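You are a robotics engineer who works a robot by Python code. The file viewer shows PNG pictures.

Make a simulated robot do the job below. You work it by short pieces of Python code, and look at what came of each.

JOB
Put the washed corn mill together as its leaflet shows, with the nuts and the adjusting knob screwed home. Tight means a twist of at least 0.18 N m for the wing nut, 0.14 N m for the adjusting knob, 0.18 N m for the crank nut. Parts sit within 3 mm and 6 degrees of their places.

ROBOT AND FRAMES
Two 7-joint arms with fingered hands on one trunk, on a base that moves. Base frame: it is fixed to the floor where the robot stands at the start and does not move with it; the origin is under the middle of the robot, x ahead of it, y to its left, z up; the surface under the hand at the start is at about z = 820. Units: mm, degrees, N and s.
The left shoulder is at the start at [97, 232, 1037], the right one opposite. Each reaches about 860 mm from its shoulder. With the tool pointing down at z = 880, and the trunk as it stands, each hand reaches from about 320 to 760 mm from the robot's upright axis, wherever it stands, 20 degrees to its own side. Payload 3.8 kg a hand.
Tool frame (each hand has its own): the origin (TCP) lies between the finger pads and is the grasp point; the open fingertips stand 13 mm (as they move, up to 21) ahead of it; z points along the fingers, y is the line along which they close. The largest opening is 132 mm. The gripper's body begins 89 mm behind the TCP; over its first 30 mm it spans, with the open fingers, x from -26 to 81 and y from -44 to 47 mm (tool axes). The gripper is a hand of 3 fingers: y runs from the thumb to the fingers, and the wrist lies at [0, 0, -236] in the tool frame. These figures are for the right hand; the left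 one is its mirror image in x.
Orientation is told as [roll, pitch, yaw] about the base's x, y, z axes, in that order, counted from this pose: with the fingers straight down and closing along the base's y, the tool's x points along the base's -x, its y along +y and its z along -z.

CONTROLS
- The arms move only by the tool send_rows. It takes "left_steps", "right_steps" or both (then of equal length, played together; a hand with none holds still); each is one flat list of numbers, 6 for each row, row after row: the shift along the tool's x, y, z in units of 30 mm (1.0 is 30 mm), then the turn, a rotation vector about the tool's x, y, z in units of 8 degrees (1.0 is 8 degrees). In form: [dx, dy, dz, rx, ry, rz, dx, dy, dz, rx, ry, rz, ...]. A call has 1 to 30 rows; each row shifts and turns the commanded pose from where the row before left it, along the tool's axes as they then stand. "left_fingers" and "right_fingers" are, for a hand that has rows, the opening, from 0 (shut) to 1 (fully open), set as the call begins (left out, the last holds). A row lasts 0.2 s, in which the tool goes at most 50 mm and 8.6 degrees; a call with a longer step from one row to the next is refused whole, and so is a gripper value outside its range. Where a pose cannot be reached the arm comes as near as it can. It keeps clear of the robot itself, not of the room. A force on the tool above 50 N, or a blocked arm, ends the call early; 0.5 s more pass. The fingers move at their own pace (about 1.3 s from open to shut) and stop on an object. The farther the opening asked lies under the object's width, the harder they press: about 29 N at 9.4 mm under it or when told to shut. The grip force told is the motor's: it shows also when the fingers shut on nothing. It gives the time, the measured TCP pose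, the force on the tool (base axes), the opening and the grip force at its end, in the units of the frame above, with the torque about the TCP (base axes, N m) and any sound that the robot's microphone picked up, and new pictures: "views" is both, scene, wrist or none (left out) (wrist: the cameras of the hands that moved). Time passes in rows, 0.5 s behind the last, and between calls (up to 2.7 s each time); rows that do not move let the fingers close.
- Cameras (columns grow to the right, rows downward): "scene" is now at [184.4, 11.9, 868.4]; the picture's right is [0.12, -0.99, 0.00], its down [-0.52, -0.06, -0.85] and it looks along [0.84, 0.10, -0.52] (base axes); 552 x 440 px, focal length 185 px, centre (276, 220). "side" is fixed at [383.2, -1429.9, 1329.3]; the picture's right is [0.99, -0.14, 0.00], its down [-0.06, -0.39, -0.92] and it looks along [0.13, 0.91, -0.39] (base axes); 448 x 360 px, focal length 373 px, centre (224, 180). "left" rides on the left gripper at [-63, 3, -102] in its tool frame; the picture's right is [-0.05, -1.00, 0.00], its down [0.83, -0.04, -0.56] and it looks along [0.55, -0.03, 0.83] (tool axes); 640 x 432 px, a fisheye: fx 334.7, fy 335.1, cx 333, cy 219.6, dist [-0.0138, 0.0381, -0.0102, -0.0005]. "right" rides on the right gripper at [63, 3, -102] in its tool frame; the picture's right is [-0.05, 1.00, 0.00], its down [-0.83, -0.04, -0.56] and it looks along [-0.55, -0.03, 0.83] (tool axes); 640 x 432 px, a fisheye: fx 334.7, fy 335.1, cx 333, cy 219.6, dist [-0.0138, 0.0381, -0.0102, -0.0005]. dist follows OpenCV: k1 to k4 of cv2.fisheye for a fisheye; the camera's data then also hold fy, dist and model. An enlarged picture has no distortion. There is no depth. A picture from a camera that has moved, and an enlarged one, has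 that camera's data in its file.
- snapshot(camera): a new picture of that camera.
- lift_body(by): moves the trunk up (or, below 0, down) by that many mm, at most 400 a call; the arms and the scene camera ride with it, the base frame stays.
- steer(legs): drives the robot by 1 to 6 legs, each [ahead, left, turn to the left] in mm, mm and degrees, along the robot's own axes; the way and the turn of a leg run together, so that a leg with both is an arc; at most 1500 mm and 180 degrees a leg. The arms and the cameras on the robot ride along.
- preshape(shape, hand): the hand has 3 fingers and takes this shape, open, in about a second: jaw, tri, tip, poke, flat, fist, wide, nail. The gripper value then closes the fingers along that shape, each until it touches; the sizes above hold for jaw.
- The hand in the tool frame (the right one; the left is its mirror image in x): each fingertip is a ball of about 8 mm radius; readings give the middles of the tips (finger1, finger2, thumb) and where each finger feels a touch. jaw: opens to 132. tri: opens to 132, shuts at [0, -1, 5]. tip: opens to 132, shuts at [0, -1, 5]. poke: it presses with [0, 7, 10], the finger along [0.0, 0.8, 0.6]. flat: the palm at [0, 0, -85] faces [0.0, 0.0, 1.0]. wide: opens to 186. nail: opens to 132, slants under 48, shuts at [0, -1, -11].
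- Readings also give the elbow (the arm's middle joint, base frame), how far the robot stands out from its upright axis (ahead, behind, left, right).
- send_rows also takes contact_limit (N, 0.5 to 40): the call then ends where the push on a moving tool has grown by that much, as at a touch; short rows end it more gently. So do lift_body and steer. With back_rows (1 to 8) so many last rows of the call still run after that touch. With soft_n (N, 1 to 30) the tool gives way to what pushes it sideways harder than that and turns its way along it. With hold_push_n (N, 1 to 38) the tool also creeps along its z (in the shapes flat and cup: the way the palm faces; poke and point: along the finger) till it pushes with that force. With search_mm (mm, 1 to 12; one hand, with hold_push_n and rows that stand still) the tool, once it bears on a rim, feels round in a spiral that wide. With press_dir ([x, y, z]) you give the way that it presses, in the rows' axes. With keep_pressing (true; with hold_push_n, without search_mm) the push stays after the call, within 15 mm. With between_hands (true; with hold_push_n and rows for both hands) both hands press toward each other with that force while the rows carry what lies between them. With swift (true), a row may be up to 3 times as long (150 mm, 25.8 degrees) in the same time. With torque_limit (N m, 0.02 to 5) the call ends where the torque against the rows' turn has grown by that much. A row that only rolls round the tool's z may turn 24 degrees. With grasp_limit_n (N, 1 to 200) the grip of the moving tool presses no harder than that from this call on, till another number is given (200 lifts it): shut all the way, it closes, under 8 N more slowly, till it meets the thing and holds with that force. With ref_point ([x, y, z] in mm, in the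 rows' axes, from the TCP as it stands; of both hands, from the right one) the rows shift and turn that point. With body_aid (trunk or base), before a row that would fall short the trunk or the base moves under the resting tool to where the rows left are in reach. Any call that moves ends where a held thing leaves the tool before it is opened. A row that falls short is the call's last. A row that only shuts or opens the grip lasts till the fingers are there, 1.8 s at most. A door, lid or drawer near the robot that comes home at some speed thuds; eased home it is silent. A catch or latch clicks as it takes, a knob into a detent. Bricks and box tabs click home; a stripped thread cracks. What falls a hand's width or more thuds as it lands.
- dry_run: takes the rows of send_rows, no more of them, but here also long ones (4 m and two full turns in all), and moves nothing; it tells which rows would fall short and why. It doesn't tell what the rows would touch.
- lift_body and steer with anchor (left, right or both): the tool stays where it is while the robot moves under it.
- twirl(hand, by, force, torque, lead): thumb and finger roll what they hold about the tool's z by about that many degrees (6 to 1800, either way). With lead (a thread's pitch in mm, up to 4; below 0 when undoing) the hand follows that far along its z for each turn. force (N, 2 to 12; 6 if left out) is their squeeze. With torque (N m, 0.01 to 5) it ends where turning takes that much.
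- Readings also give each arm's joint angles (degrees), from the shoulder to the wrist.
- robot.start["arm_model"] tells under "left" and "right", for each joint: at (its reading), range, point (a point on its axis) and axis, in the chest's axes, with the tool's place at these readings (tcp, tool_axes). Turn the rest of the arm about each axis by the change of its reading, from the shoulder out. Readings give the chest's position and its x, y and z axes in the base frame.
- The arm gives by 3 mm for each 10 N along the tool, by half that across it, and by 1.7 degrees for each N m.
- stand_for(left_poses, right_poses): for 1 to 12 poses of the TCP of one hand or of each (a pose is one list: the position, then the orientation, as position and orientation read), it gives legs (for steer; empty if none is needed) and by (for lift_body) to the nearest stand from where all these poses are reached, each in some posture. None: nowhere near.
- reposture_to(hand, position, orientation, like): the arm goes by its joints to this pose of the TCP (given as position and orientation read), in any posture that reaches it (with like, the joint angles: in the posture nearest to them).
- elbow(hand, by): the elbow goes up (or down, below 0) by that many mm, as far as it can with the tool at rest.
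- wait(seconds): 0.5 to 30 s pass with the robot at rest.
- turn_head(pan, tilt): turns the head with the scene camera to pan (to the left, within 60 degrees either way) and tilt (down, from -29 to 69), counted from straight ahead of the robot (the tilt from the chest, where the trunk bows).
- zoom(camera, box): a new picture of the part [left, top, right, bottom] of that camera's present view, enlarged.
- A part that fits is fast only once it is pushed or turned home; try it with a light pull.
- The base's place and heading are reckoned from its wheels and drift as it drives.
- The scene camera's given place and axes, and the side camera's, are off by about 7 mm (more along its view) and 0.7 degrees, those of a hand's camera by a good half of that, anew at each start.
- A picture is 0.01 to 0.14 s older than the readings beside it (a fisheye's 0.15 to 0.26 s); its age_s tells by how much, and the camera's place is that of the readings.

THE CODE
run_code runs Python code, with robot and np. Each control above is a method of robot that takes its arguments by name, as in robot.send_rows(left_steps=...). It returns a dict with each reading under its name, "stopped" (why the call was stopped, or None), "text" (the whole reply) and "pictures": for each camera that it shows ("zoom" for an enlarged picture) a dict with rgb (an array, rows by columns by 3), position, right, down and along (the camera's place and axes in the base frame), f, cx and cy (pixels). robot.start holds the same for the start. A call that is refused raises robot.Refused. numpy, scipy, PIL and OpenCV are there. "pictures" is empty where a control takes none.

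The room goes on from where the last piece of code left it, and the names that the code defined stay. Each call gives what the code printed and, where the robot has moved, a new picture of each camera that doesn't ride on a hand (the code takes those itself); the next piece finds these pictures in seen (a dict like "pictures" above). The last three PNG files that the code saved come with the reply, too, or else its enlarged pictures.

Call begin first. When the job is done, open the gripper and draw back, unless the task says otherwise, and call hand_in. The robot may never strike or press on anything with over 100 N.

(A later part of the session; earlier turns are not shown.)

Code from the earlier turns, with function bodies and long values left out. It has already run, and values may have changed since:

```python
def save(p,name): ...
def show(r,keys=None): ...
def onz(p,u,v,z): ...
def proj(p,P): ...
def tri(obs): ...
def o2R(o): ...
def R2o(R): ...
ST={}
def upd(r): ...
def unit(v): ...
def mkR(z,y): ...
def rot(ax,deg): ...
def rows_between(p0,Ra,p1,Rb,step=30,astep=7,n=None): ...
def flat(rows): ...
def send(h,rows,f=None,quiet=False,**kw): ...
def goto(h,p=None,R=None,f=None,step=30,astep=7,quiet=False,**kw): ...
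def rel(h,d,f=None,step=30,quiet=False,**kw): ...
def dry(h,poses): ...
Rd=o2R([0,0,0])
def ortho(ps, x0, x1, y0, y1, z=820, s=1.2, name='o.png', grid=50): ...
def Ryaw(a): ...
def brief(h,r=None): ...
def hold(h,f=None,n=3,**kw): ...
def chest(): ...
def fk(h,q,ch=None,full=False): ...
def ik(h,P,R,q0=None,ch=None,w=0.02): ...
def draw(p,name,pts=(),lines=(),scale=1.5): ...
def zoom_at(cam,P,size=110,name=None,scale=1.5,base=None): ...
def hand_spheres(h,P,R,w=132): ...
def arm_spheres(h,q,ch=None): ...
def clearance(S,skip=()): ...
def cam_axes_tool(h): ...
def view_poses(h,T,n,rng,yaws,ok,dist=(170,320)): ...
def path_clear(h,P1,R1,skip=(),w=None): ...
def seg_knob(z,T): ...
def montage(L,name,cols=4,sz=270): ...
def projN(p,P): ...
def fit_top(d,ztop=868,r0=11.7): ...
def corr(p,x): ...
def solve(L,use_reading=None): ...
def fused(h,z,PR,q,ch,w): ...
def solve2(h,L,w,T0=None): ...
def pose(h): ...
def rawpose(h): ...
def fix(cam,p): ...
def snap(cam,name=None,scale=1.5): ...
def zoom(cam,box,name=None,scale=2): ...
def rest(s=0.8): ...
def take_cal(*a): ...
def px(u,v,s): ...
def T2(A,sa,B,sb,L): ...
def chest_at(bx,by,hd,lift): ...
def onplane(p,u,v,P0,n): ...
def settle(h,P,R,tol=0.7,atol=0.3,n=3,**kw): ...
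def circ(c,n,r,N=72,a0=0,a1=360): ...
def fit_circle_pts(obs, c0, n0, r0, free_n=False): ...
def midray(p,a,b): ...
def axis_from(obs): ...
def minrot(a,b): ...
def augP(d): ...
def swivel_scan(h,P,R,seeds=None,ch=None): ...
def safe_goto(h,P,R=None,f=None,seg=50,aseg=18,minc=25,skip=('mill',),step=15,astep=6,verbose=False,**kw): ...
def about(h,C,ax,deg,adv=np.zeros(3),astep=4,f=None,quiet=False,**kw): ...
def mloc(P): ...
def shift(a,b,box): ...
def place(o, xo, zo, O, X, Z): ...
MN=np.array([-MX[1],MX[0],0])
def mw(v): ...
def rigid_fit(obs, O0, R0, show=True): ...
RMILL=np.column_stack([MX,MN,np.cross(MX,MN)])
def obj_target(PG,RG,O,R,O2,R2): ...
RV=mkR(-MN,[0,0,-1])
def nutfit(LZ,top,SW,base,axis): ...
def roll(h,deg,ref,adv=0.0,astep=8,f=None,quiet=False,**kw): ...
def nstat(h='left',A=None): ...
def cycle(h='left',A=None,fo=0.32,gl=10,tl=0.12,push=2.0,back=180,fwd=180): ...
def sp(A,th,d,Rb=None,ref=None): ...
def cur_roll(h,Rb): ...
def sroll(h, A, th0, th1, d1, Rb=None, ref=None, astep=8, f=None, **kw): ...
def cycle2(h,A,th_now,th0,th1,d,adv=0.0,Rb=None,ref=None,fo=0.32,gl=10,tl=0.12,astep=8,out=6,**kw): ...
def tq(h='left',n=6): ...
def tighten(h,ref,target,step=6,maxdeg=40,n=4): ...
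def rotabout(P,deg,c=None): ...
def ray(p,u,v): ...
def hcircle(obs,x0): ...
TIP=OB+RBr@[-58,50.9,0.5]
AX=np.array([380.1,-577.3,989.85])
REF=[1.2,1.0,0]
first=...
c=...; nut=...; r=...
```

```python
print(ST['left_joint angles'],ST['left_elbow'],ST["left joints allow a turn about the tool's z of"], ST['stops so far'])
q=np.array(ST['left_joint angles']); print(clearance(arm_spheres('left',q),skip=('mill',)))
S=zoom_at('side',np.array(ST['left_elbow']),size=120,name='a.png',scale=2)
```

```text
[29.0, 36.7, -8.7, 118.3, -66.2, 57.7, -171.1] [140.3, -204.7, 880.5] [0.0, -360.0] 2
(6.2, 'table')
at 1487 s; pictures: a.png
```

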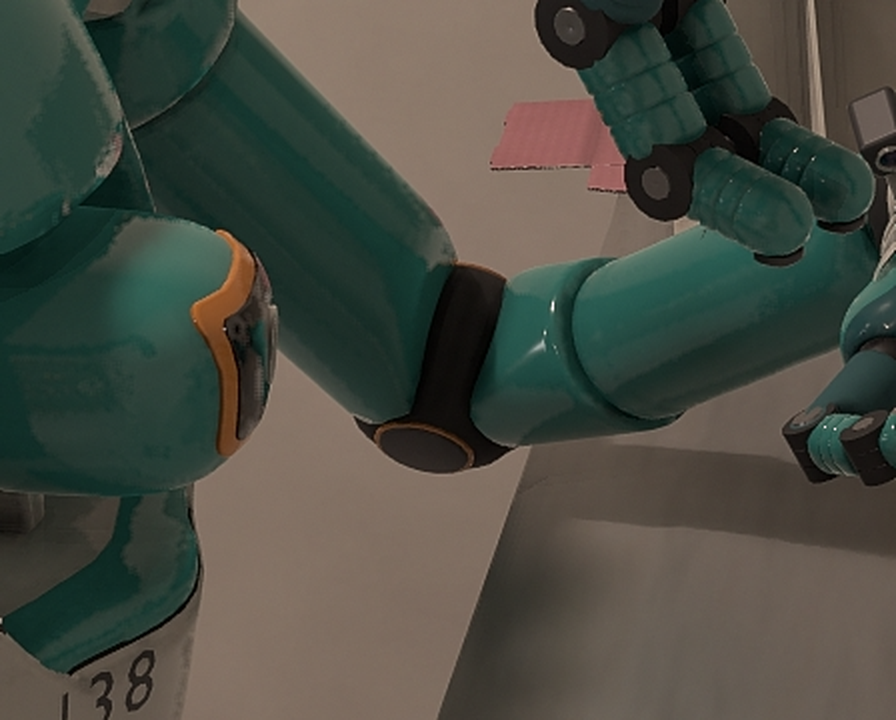

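```python
r,c=cycle2('left',AX,112,-68,60,-12.6,adv=0.0,gl=200,astep=4.4,tl=0.2)
print(c,tq(),ST['left_elbow'])
LZ=zoom_at('left',TIP-MN*3,size=180,name='a.png')
```

```text
err [-1.06 -0.81 -0.52] [ 0.26  0.2  -0.09]
 grip w 2.8 [[-8.4, 1.2, -7.4], [6.7, 4.7, -4.2], [2.1, -7.2, -5.2]]
roll -68.5 tcp-axis (X,n,z) [  0.56 -12.86  -0.96] F tool [ 1.84 -2.1  -0.54] Tz -0.131
roll -6.5 tcp-axis (X,n,z) [  0.35 -12.03   0.32] F tool [ 0.81 -0.49 -0.23] Tz -0.222
  STOP stopped in row 16 (left hand): the torque grew by the amount asked; the commanded pose is now the measured one
-6.465315269724925 (np.float64(-0.227), np.float64(0.026)) [169.7, -137.2, 953.8]
at 1512 s; pictures: scene, side, a.png
```

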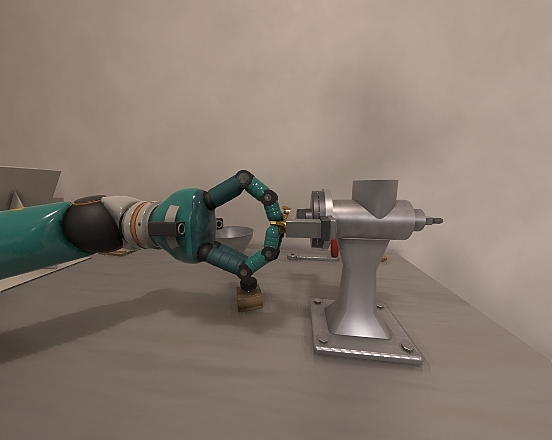

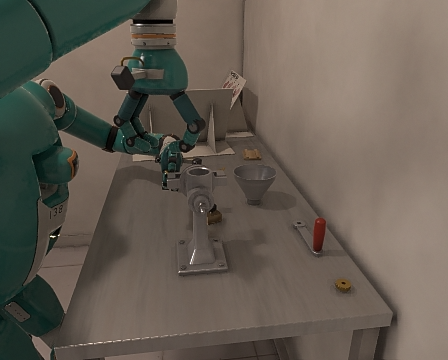

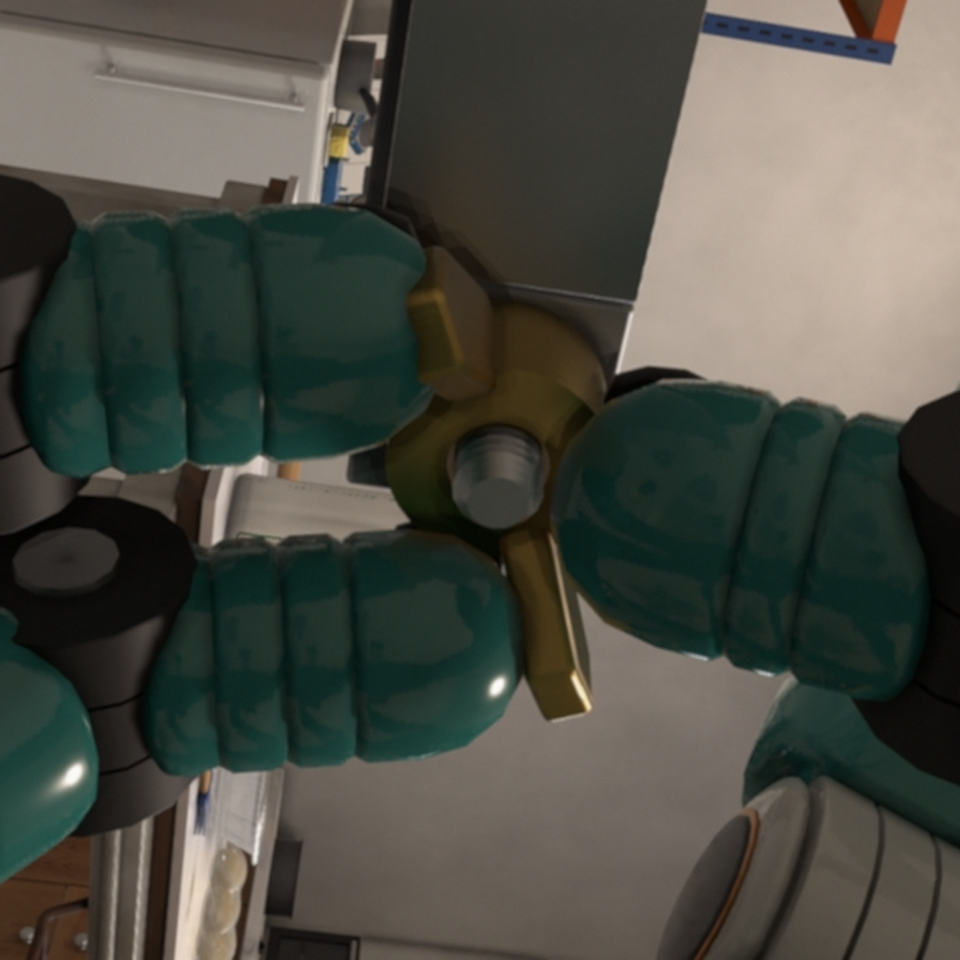

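```python
ok=tighten('left',REF,0.27,step=5,maxdeg=20,n=6)
LZ=zoom_at('left',TIP-MN*3,size=180,name='c.png')
hold('left',f=0.3,n=5,quiet=True); rel('left',MN*12,step=3,quiet=True); rel('left',MN*50,step=15); rest()
r=goto('left',mw([-20,120,0]),RV); rest()
SW=zoom_at('scene',mw([0,40,0]),size=80,name='b.png')
LZ=zoom_at('left',mw([0,44,0]),size=330,name='a.png')
```

```text
+5 roll -1.9 T (np.float64(-0.344), np.float64(0.018)) F [-0.8  2.8 -0.4] w 1.7 g 28.9 
left: p=[ 380.1 -525.9  990.3] o=[-89.9   1.3   0.9] F=[ 0.9 -0.2  0.2] T=[-0.03 -0.02  0.02] w=39.5 g=0.0 q=[ 28  59 -16 116 -38  50 -78] | stops so far: 2
left: p=[ 415.1 -513.4  988.3] o=[-90.4  -0.4   1.3] F=[-0.9  0.1 -0.5] T=[ 0.02 -0.01  0.02] w=39.5 g=0.0 q=[ 32  57 -15 108 -38  55 -80] | stops so far: 2
at 1523 s; pictures: scene, side, c.png, b.png, a.png
```

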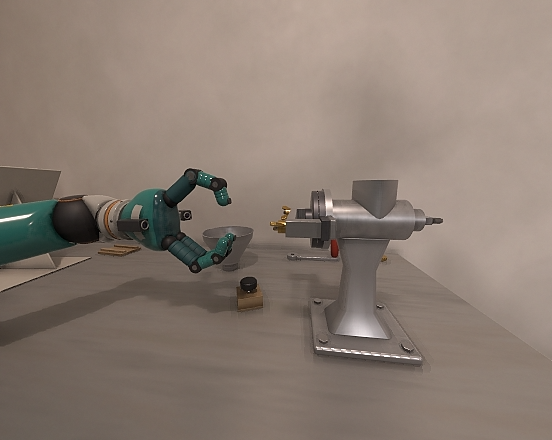

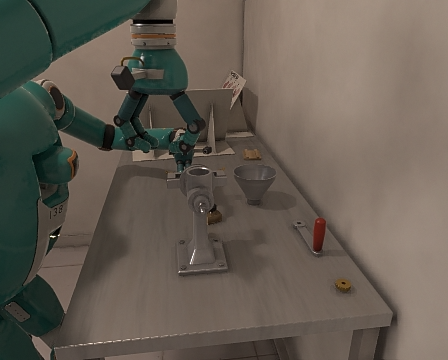

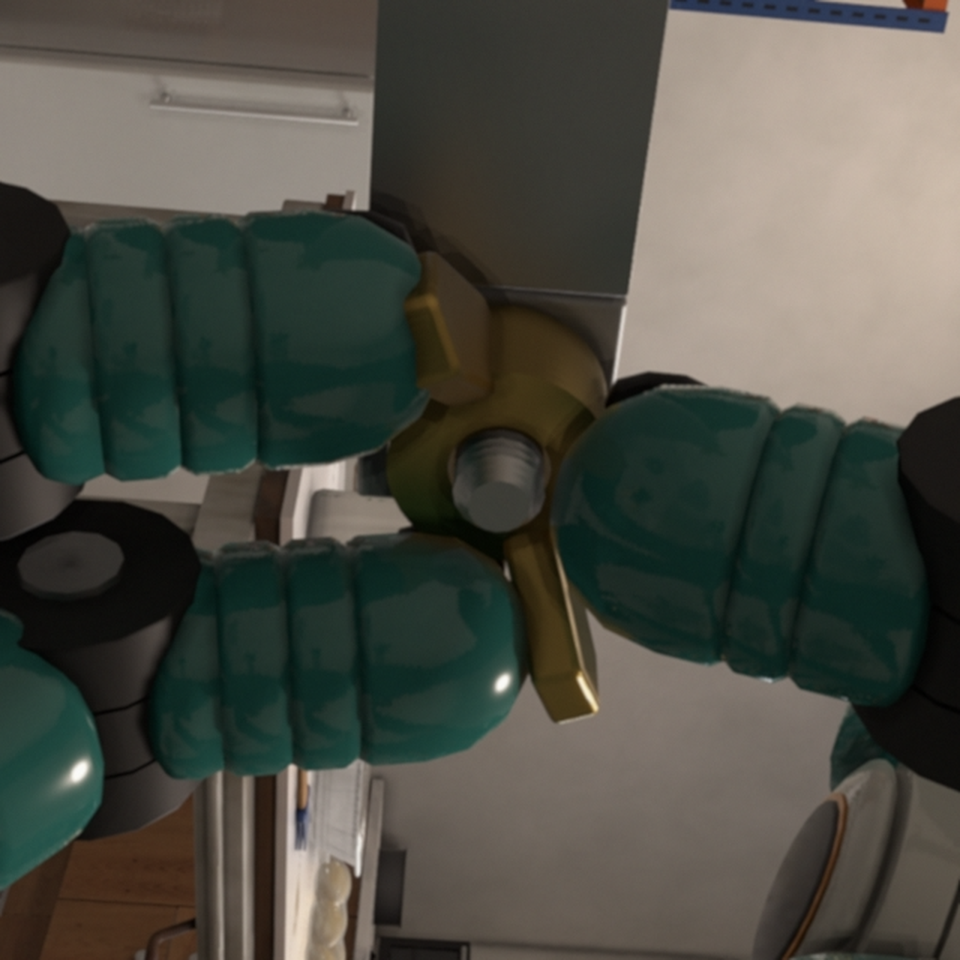

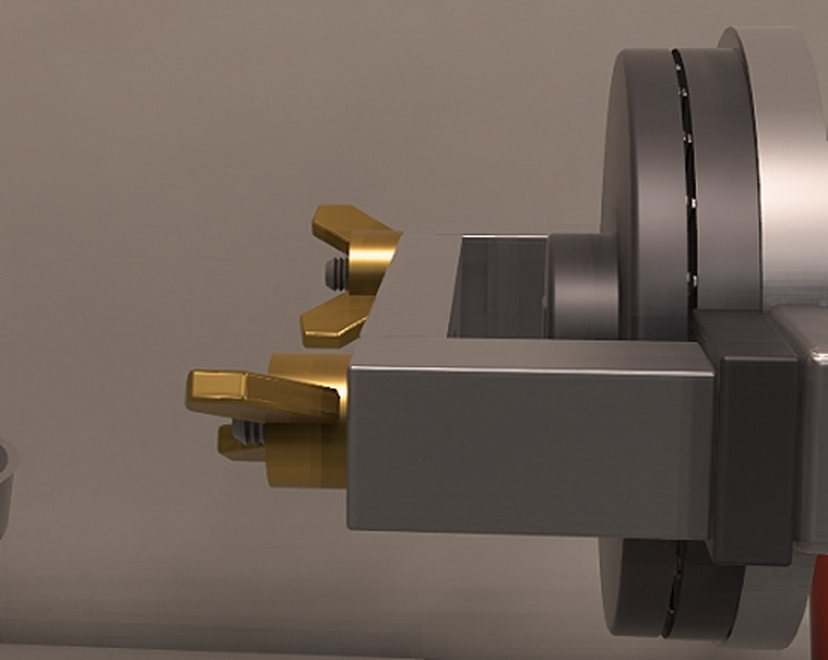

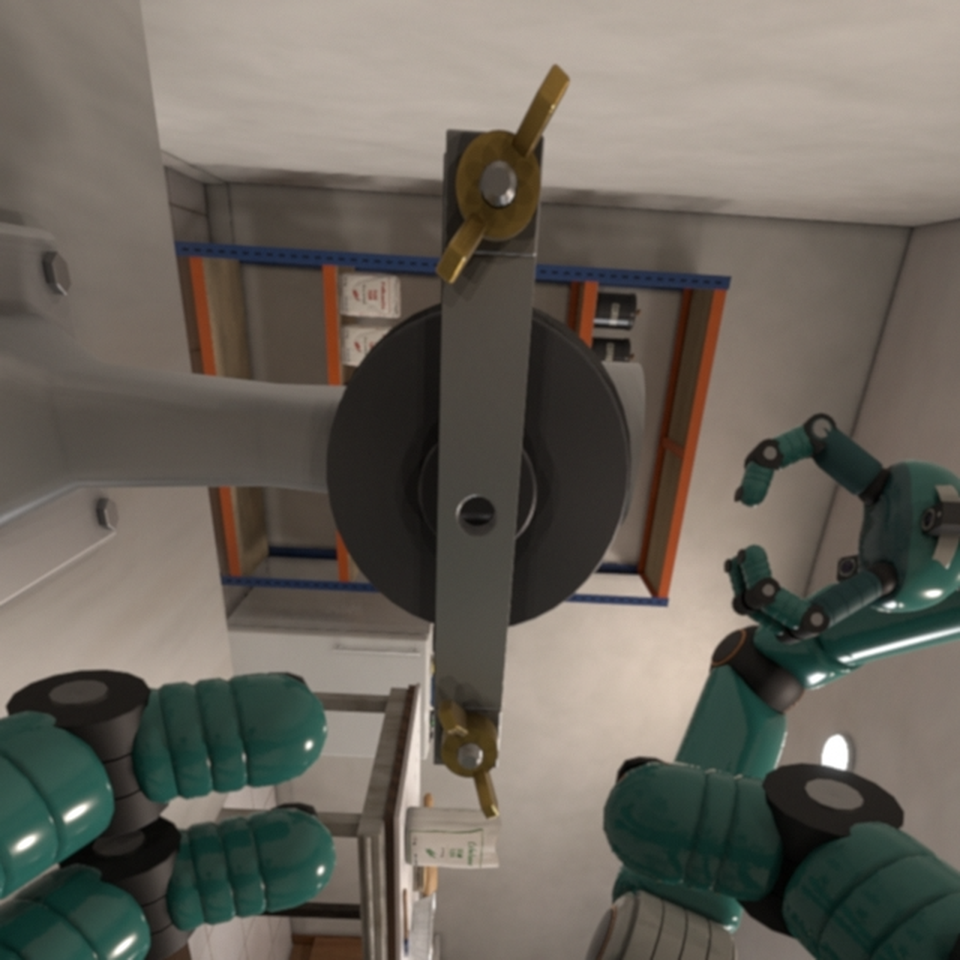

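```python
T2(LZ,1.5,SW,1.5,{'far':((498,184),(328,273)),'near':((470,756),(235,428))})
r=rel('left',[0,50,10],step=20)
r=robot.preshape(shape='jaw',hand='left'); upd(r)
r=safe_goto('left',np.array([450,-440,990.]),Rd,f=0.35,seg=60)
r=safe_goto('left',np.array([478,-480,930.]),Ryaw(90),seg=60); rest()
KN=np.array([479.6,-515.4,865.8])
LZ=zoom_at('left',KN,size=150,name='a.png')
SW=zoom_at('scene',KN-[0,0,15],size=45,name='b.png')
```

```text
far [ 496.45 -575.98  990.14] [0.08, 0.08]
near [ 381.71 -577.48  989.59] [1.01, 1.01]
left: p=[ 415.5 -461.6  998.6] o=[-90.2  -0.2   1.5] F=[-0.2  0.5 -0.1] T=[-0.01 -0.01  0.02] w=39.5 g=0.0 q=[ 28  60  -9 105 -33  62 -81] | stops so far: 2
left: p=[ 450.8 -441.   987.9] o=[ 0.5  0.  -0.2] F=[-0.2  0.3 -0.1] T=[-0.01 -0.01  0.  ] w=45.9 g=0.0 q=[ 93  65 -55 108 -84 102 -24] | stops so far: 2
   elbow [308.6, -185.2, 1163.5] (191.9, 'leaf2')
left: p=[ 478.  -479.5  930. ] o=[ 0.5  0.2 89.9] F=[-0.7 -1.  -0.2] T=[ 0.03  0.03 -0.02] w=45.9 g=0.0 q=[ 91  56 -61 101 -91  96  66] | stops so far: 2
   elbow [332.7, -222.4, 1132.3] (153.7, 'mill')
at 1538 s; pictures: scene, side, a.png, b.png
```

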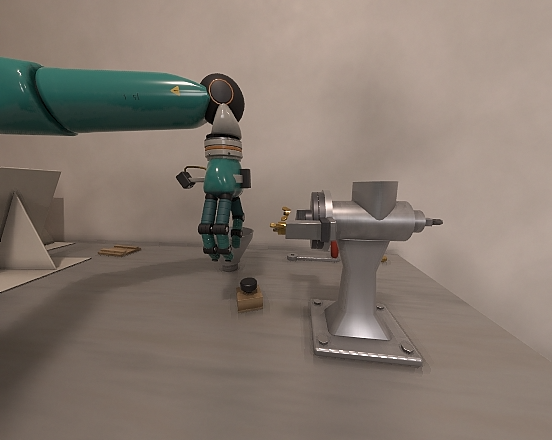

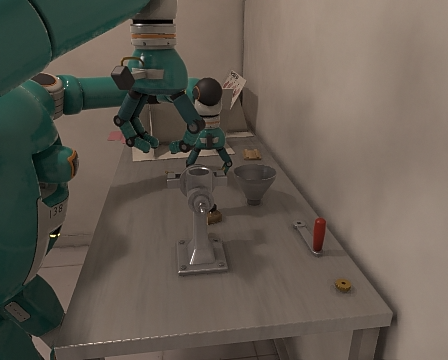

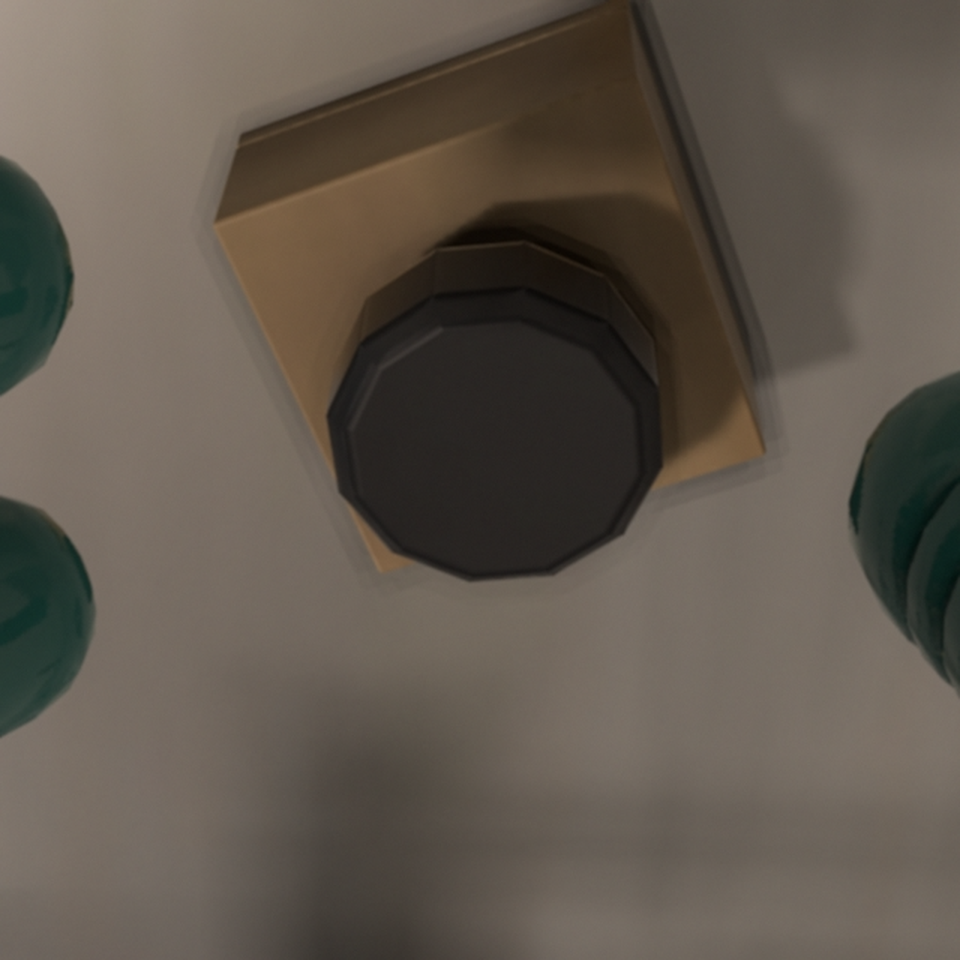

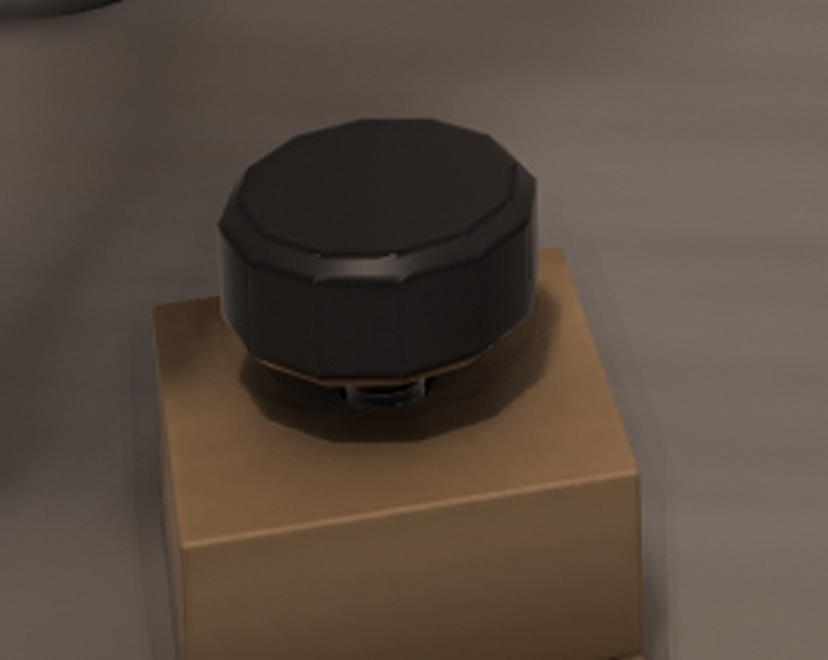

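```python
T2(LZ,1.5,SW,1.5,{'a':((216,225),(186,547)),'b':((638,78),(155,308)),'c':((764,455),(561,249)),'d':((383,572),(637,470)),'top':((495,446),(378,188))})
print(np.linalg.norm(onz(LZ,*px(328,430,1.5),863)-onz(LZ,*px(662,430,1.5),863)))
C0=np.array([479,-515,860.]); A=np.array(SW['position']); nrm=(C0-A)*[1,1,0]; nrm/=np.linalg.norm(nrm)
for uv in [(218,225),(222,310),(538,180),(537,292),(340,392),(428,388)]:
    print(onplane(SW,*px(*uv,1.5),C0,nrm).round(1))
S3=zoom_at('scene',np.array([490,-540,1010.]),size=70,name='b.png')
P,R=pose('left')
```

```text
a [ 452.15 -501.25  843.08] [0.54, 0.54]
b [ 492.29 -483.73  842.95] [0.32, 0.32]
c [ 509.25 -523.83  843.11] [0.38, 0.38]
d [ 469.45 -540.96  843.39] [0.39, 0.39]
top [ 480.68 -512.19  864.84] [0.57, 0.57]
31.32804759945904
[ 473.8 -498.3  864. ]
[ 473.8 -498.3  854.8]
[ 483.2 -528.6  865.9]
[ 483.1 -528.2  853.7]
[ 477.2 -509.1  844.7]
[ 479.8 -517.5  844.2]
at 1538 s; pictures: b.png
```

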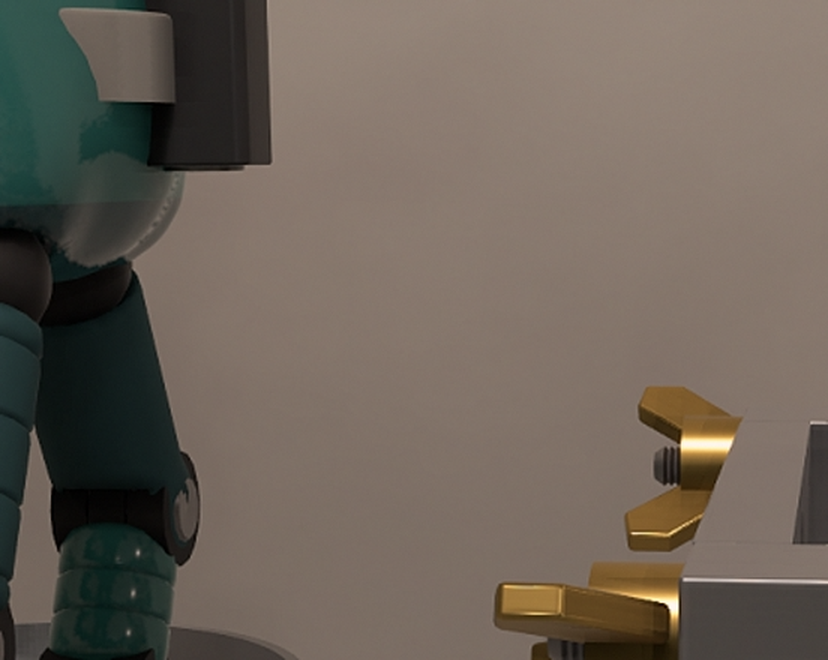

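```python
KN=np.array([480.7,-512.3,865.]); RK=Ryaw(90)
PK=KN-RK@np.array([1.2,1.2,0])+[0,0,-2.2]
r=goto('left',PK+[0,0,25],RK,step=8,contact_limit=4); settle('left',PK+[0,0,25],RK,tol=0.6)
r=goto('left',PK,RK,step=3,contact_limit=3); settle('left',PK,RK,tol=0.6)
r=hold('left',f=0.0,n=8,grasp_limit_n=8); rest(); print(ST['left_mean force'])
r=hold('left',f=0.0,n=4,grasp_limit_n=16); rest(); print(ST['left_mean force'],ST['left_fingertips'])
PG,RG=pose('left')
SW0=zoom_at('scene',KN-[0,0,8],size=55,name='a.png')
r=rel('left',[0,0,14],step=2.5,contact_limit=4); rest()
SW=zoom_at('scene',KN-[0,0,8],size=55,name='b.png')
```

```text
left: p=[ 481.6 -511.2  889.5] o=[ 0.   0.2 90.1] F=[-0.1 -0.6  0.2] T=[ 0.01 -0.02  0.04] w=45.9 g=0.1 q=[ 90  50 -64  98 -96  93  68] | stops so far: 2
err [-0.81 -0.98 -0.57] [ 0.11  0.06 -0.14]
left: p=[ 481.7 -510.2  865.5] o=[ 0.  -0.1 89.9] F=[ 0.  -0.5 -0.7] T=[ 0.01 -0.04 -0.01] w=45.9 g=0.0 q=[ 88  50 -65  98 -98  91  67] | stops so far: 2
err [ 0.26 -0.28 -0.16] [-0.4  -0.06 -0.12]
left: p=[ 482.3 -511.9  863.2] o=[ 0.   0.4 89.9] F=[0.  0.4 0.2] T=[ 0.02  0.02 -0.01] w=24.6 g=7.4 q=[ 88  50 -65  98 -98  91  67] | left_touch: [[-8.8, 13.8, 5.2], [7.8, 15.7, 5.1], [0.4, -13.7, 3.6]] | stops so far: 2
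[0.25, -0.16, 0.06]
left: p=[ 482.3 -511.9  863.2] o=[ 0.   0.4 89.9] F=[-0.2  0.3  0.8] T=[-0.02  0.   -0.01] w=24.1 g=16.4 q=[ 88  50 -65  98 -98  91  67] | left_touch: [[-8.9, 14.1, 5.9], [8.0, 14.9, 6.0], [1.2, -14.6, 3.9]] | stops so far: 2
[0.03, -0.15, 0.22] [[-11.0, 18.8, 4.7], [12.0, 19.8, 5.6], [-0.4, -20.4, 4.0]]
left: p=[ 481.6 -510.9  877. ] o=[ 0.   0.4 89.9] F=[0.3 0.2 0.6] T=[0.   0.01 0.03] w=24.1 g=15.9 q=[ 89  50 -64  98 -97  92  67] | left_touch: [[-8.9, 13.8, 5.0], [7.6, 14.9, 5.8], [1.4, -14.4, 3.9]] | stops so far: 2
at 1553 s; pictures: scene, side, a.png, b.png
```

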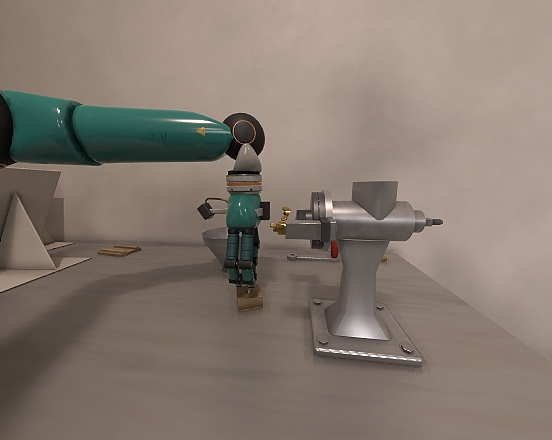

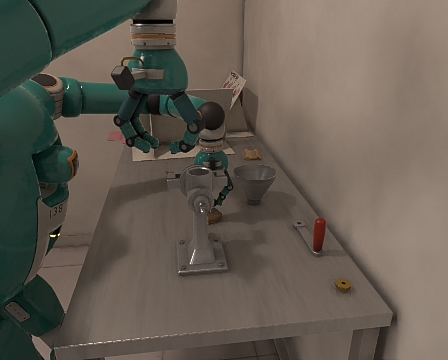

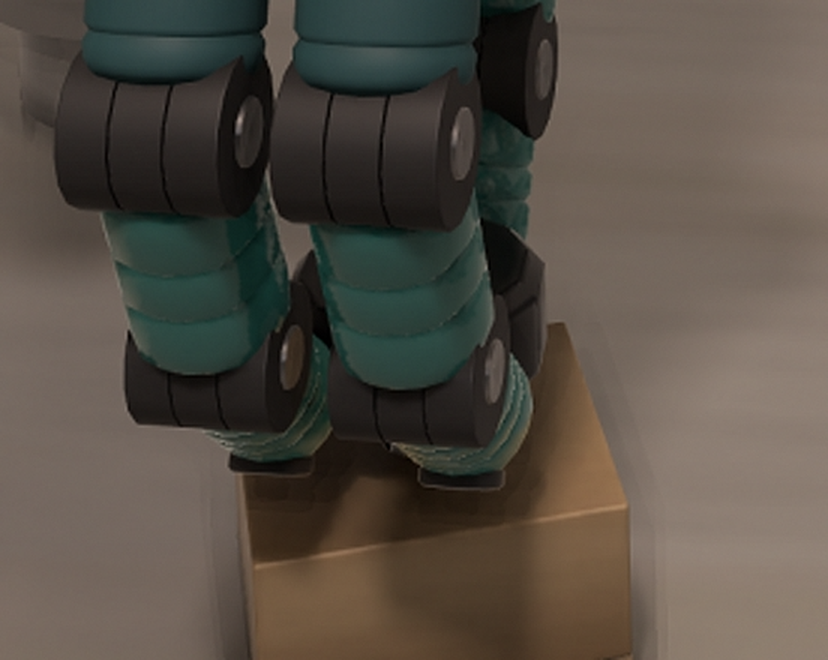

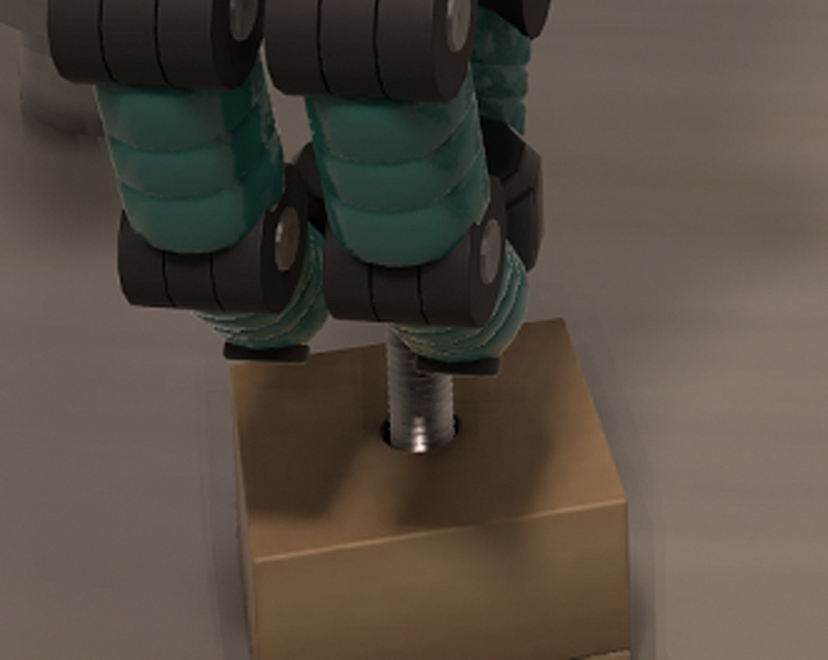

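```python
r=rel('left',[0,0,22],step=3,contact_limit=4); rest()
SW=zoom_at('scene',KN-[0,0,3],size=55,name='c.png')
r=rel('left',[-10,50,20],step=10)
r=safe_goto('left',np.array([445,-430,985.]),Rd,seg=60)
r=safe_goto('left',mw([0,140,0]),RV,seg=50)
r=goto('left',mw([0,105,0]),RV,step=10,contact_limit=4); rest()
LZ=zoom_at('left',mw([0,75,0]),size=260,name='a.png')
SW=zoom_at('scene',mw([0,72,0]),size=65,name='b.png')
```

```text
left: p=[ 482.6 -511.6  898.3] o=[ 0.   0.4 89.9] F=[-0.3 -0.8 -0.3] T=[-0.03  0.04  0.01] w=24.1 g=15.8 q=[ 90  51 -63  98 -95  94  68] | left_touch: [[-8.4, 14.1, 5.1], [8.4, 15.0, 5.1], [1.3, -13.8, 3.7]] | stops so far: 2
left: p=[ 471.4 -461.8  918.5] o=[ 0.   0.4 89.9] F=[ 0.3 -1.8  0.1] T=[ 0.    0.02 -0.02] w=24.1 g=16.0 q=[ 89  60 -60 104 -92  95  65] | left_touch: [[-8.2, 14.5, 5.5], [8.0, 15.0, 5.5], [0.6, -13.9, 4.5]] | stops so far: 2
left: p=[ 445.4 -429.7  986.2] o=[ 0.  -0.1 -0.1] F=[-0.7  0.   0.4] T=[0.03 0.01 0.01] w=24.1 g=16.0 q=[ 93  68 -55 110 -84 100 -24] | left_touch: [[-9.0, 13.9, 5.6], [8.1, 15.7, 5.0], [1.7, -14.3, 4.0]] | stops so far: 2
   elbow [299.9, -176.0, 1167.8] (181.8, 'leaf2')
left: p=[ 435.9 -493.1  989.3] o=[-89.7  -0.2   1.1] F=[ 0.2 -0.2  0. ] T=[-0.01  0.02  0.02] w=24.1 g=16.2 q=[ 35  60 -18 102 -32  58 -83] | left_touch: [[-8.3, 14.6, 5.4], [8.4, 14.7, 5.2], [1.4, -13.8, 3.7]] | stops so far: 2
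   elbow [166.1, -125.0, 975.1] (91.3, 'leaf')
left: p=[ 436.9 -528.9  991.9] o=[-90.1   0.    1. ] F=[-0.3 -0.3 -0.9] T=[0.02 0.01 0.02] w=24.1 g=16.1 q=[ 38  58 -21 105 -35  53 -81] | left_touch: [[-9.4, 14.3, 5.8], [8.1, 15.0, 5.1], [1.2, -13.6, 3.8]] | stops so far: 2
at 1571 s; pictures: scene, side, c.png, a.png, b.png
```

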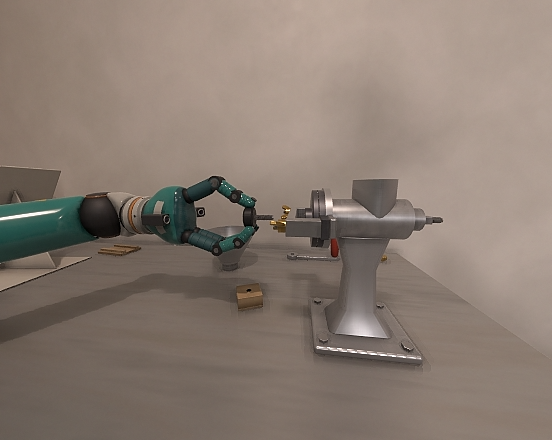

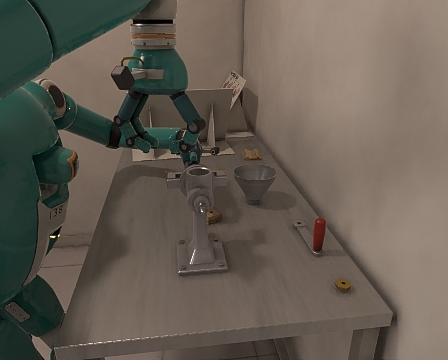

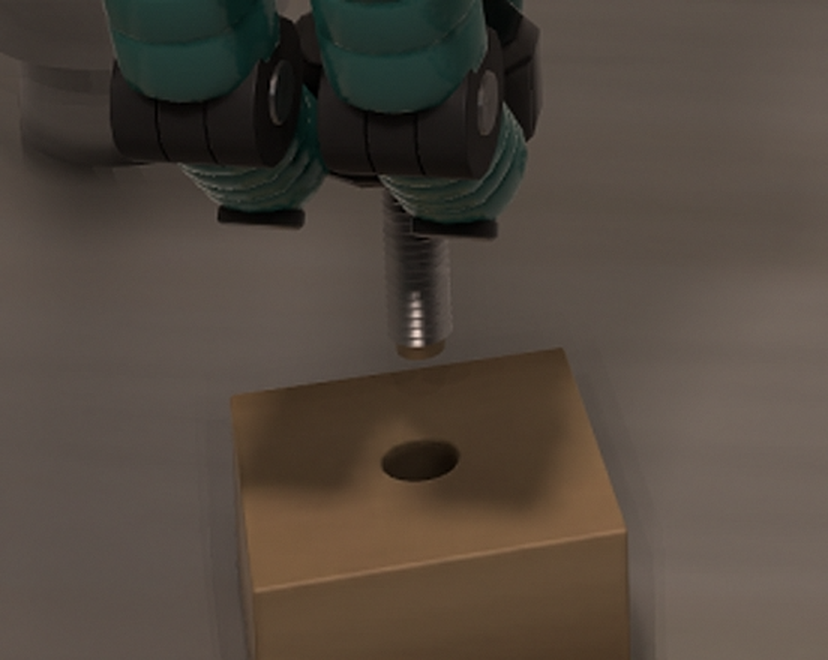

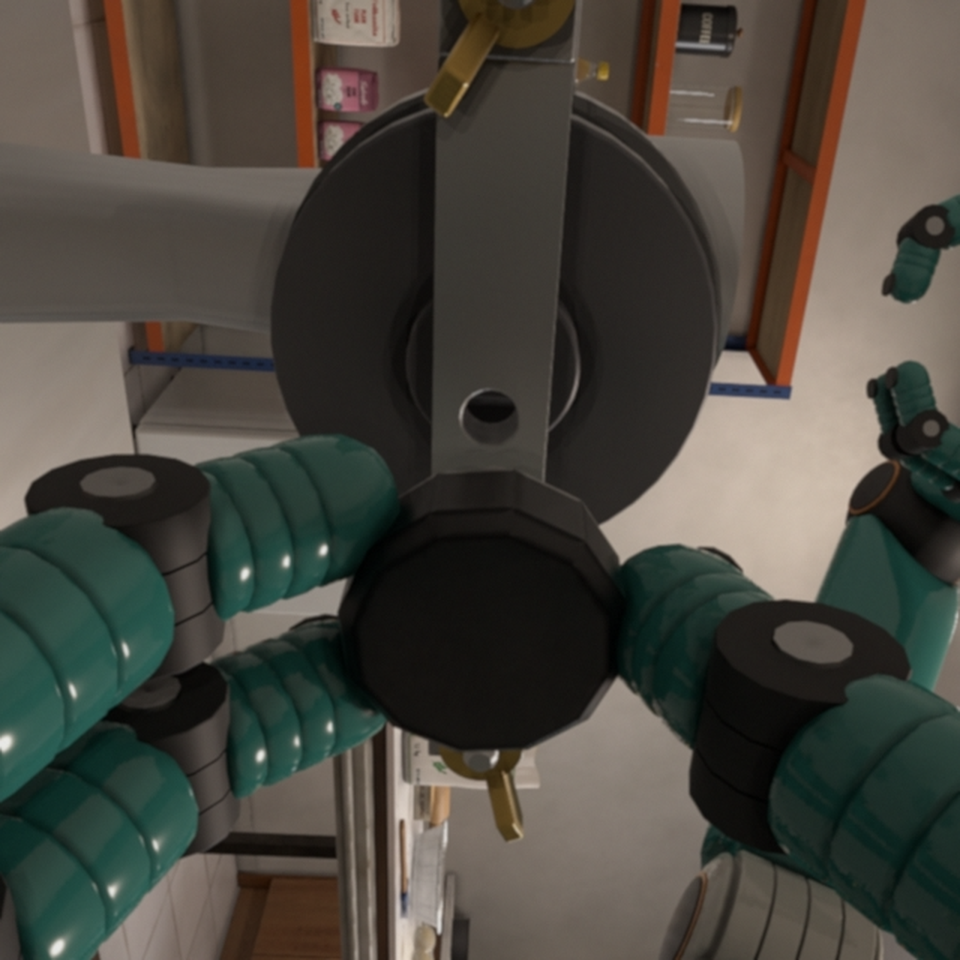

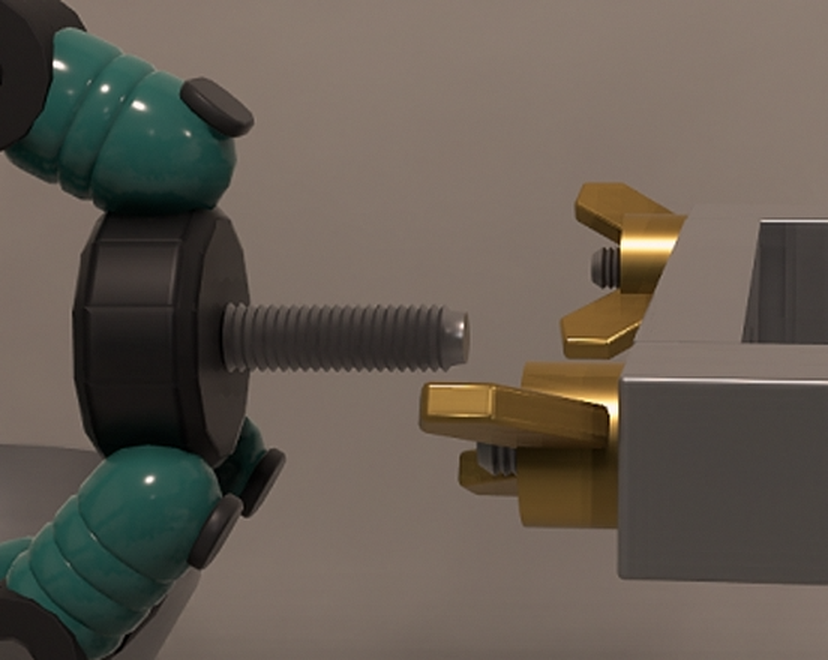

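```python
obs=[(LZ,1.5,(49,37.5,9),(574,62)),(LZ,1.5,(0,37.5,0),(489,417)),(LZ,1.5,(-58,50.9,0.3),(481,760)),
(SW,1.5,(-67,37.5,9),(620,378)),(SW,1.5,(-67,37.5,-9),(620,578)),(SW,1.5,(-49,37.5,9),(636,341)),(SW,1.5,(67,37.5,9),(696,204)),(SW,1.5,(58,50.9,0.3),(593,267)),(SW,1.5,(-58,50.9,0.3),(480,455))]
OB,RBr=rigid_fit(obs,mw([0,8,0]),RMILL); HOLE=OB+RBr@[0,37.5,0]; print('hole',HOLE)
P1,R1=pose('left'); SWa=SW
for uv in [(228,337),(466,339)]:
    W=onplane(SW,*px(*uv,1.5),P1+R1@[1.2,0,0],R1[:,0]); print((R1.T@(W-P1)).round(2))
r=roll('left',-90,[1.2,1.2,0]); rest()
P2,R2=pose('left')
SW=zoom_at('scene',mw([0,72,0]),size=65,name='b.png')
LZ=zoom_at('left',mw([0,75,0]),size=260,name='a.png')
```

```text
rms mm 0.4 max 1.12 rotvec deg [ 1.21 -0.12 -0.22]
hole [ 438.66 -590.14  989.24]
[ 1.2   1.95 11.31]
[ 1.2   1.85 39.06]
left: p=[ 434.8 -527.6  989.3] o=[ 29.6  89.8 120.6] F=[ 1.  -0.1  0. ] T=[-0.02  0.02 -0.02] w=24.1 g=16.0 q=[ 48  70 -42 105 -12  46 -11] | left_touch: [[-8.6, 13.5, 5.2], [7.9, 15.0, 4.9], [1.6, -14.9, 3.6]] | stops so far: 2
at 1575 s; pictures: scene, side, b.png, a.png
```

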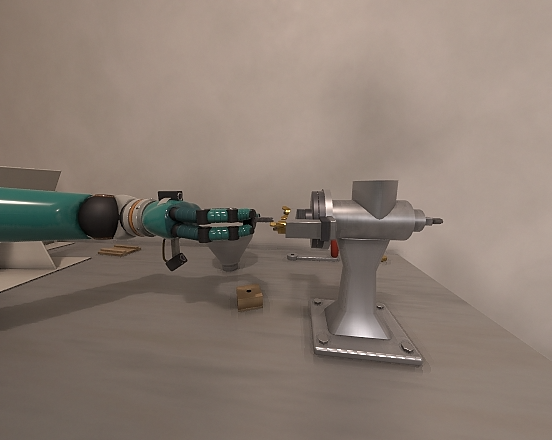

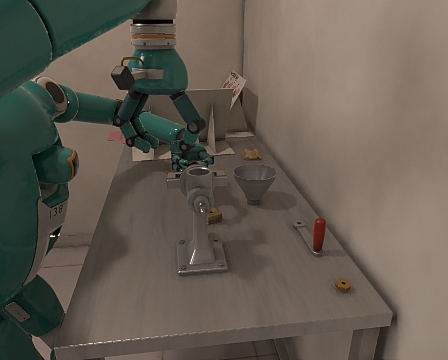

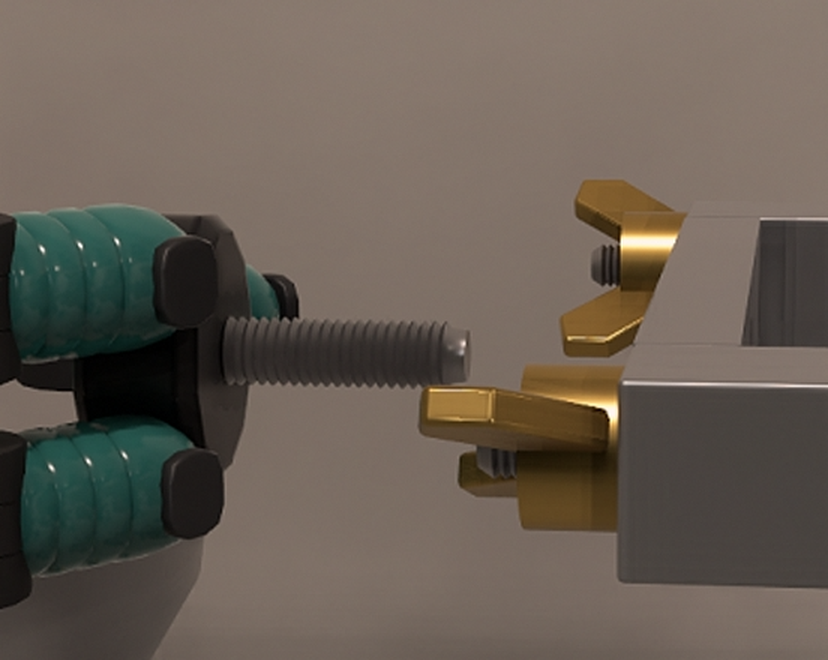

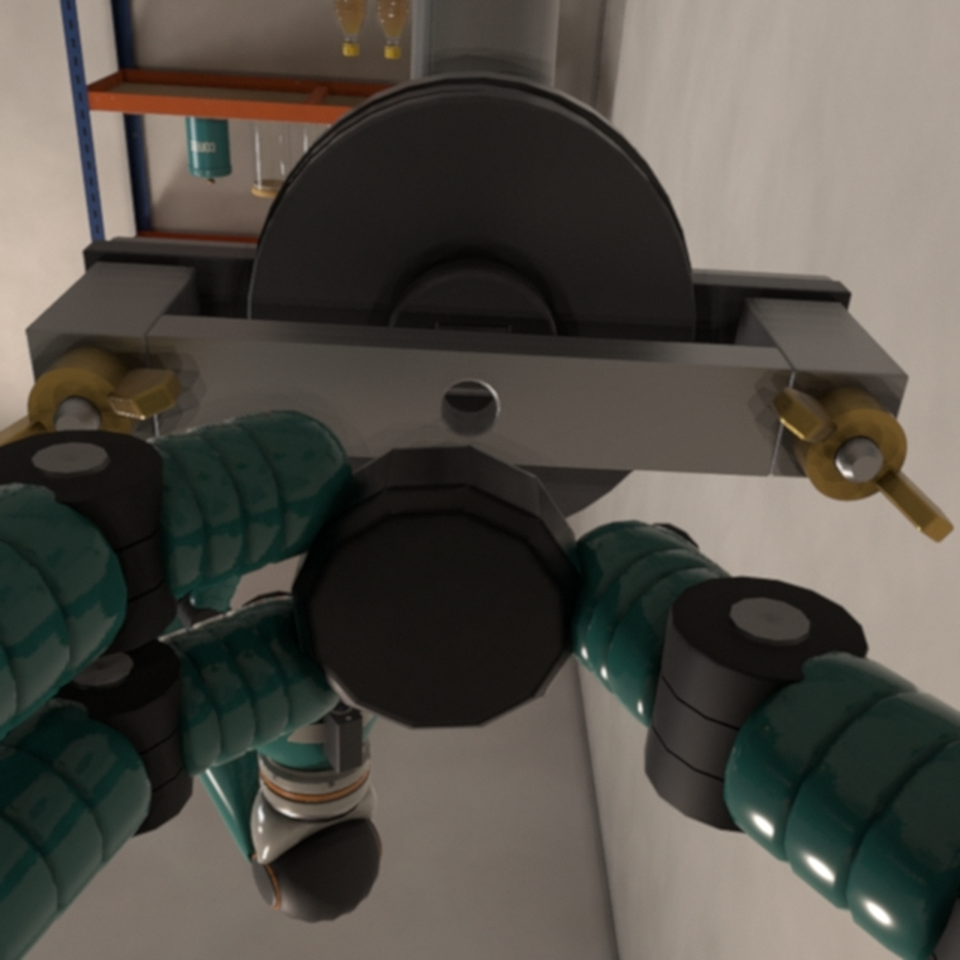

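```python
o=[]
for uv in [(228,349),(467,355)]:
    W=onplane(SW,*px(*uv,1.5),P2+R2@[0,1.9,0],R2[:,1]); o.append(R2.T@(W-P2)); print(o[-1].round(2))
obs=[(LZ,1.5,(0,37.5,0),(470,407)),(LZ,1.5,(-67,37.5,-9),(27,329)),(LZ,1.5,(67,37.5,-9),(908,377)),(LZ,1.5,(-49,37.5,-9),(146,335)),(LZ,1.5,(49,37.5,-9),(792,371)),(LZ,1.5,(49,37.5,9),(772,475)),(LZ,1.5,(58,50.9,0.3),(856,464)),
(SW,1.5,(-67,37.5,9),(620,382)),(SW,1.5,(-67,37.5,-9),(620,581)),(SW,1.5,(-49,37.5,9),(636,345)),(SW,1.5,(67,37.5,9),(696,201)),(SW,1.5,(58,50.9,0.3),(593,264)),(SW,1.5,(-58,50.9,0.3),(480,458))]
OB,RBr=rigid_fit(obs,mw([0,8,0]),RMILL); HOLE2=OB+RBr@[0,37.5,0]; print('hole',HOLE2, onplane(LZ,*px(470,407,1.5),HOLE2,MN))
print('head',R2.T@(onplane(LZ,*px(434,620,1.5),P2+R2@[0,0,-2],R2[:,2])-P2))
KT=np.array([o[1][0],1.85,39.1])
RK2=RV@rot([0,0,1],-90)
Pt=HOLE2+MN*3-RK2@KT
r=goto('left',Pt,RK2,step=4,contact_limit=4); settle('left',Pt,RK2,tol=0.4); rest()
P2,R2=pose('left'); print(P2-Pt)
SW=zoom_at('scene',HOLE2+MN*10,size=45,name='b.png')
LZ=zoom_at('left',HOLE2+MN*10,size=260,name='a.png')
```

```text
[ 0.34  1.9  12.43]
[ 0.15  1.9  40.03]
rms mm 0.34 max 0.8 rotvec deg [ 0.72 -0.06 -0.24]
hole [ 437.17 -590.2   989.45] [ 437.32 -590.2   989.48]
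head [ 0.25  1.85 -2.  ]
left: p=[ 438.5 -549.2  989. ] o=[-46.7  89.9  44.2] F=[ 0.4 -0.2  0.7] T=[0.01 0.02 0.  ] w=24.1 g=16.3 q=[ 51  68 -44 105 -13  44  -9] | left_touch: [[-8.8, 13.7, 5.7], [8.2, 14.9, 5.0], [1.0, -13.5, 3.4]] | stops so far: 2
err [ 0.26 -0.17  0.17] [ 0.3 -0.2 -0.3]
[ 0.43 -0.1   0.16]
at 1579 s; pictures: scene, side, b.png, a.png
```

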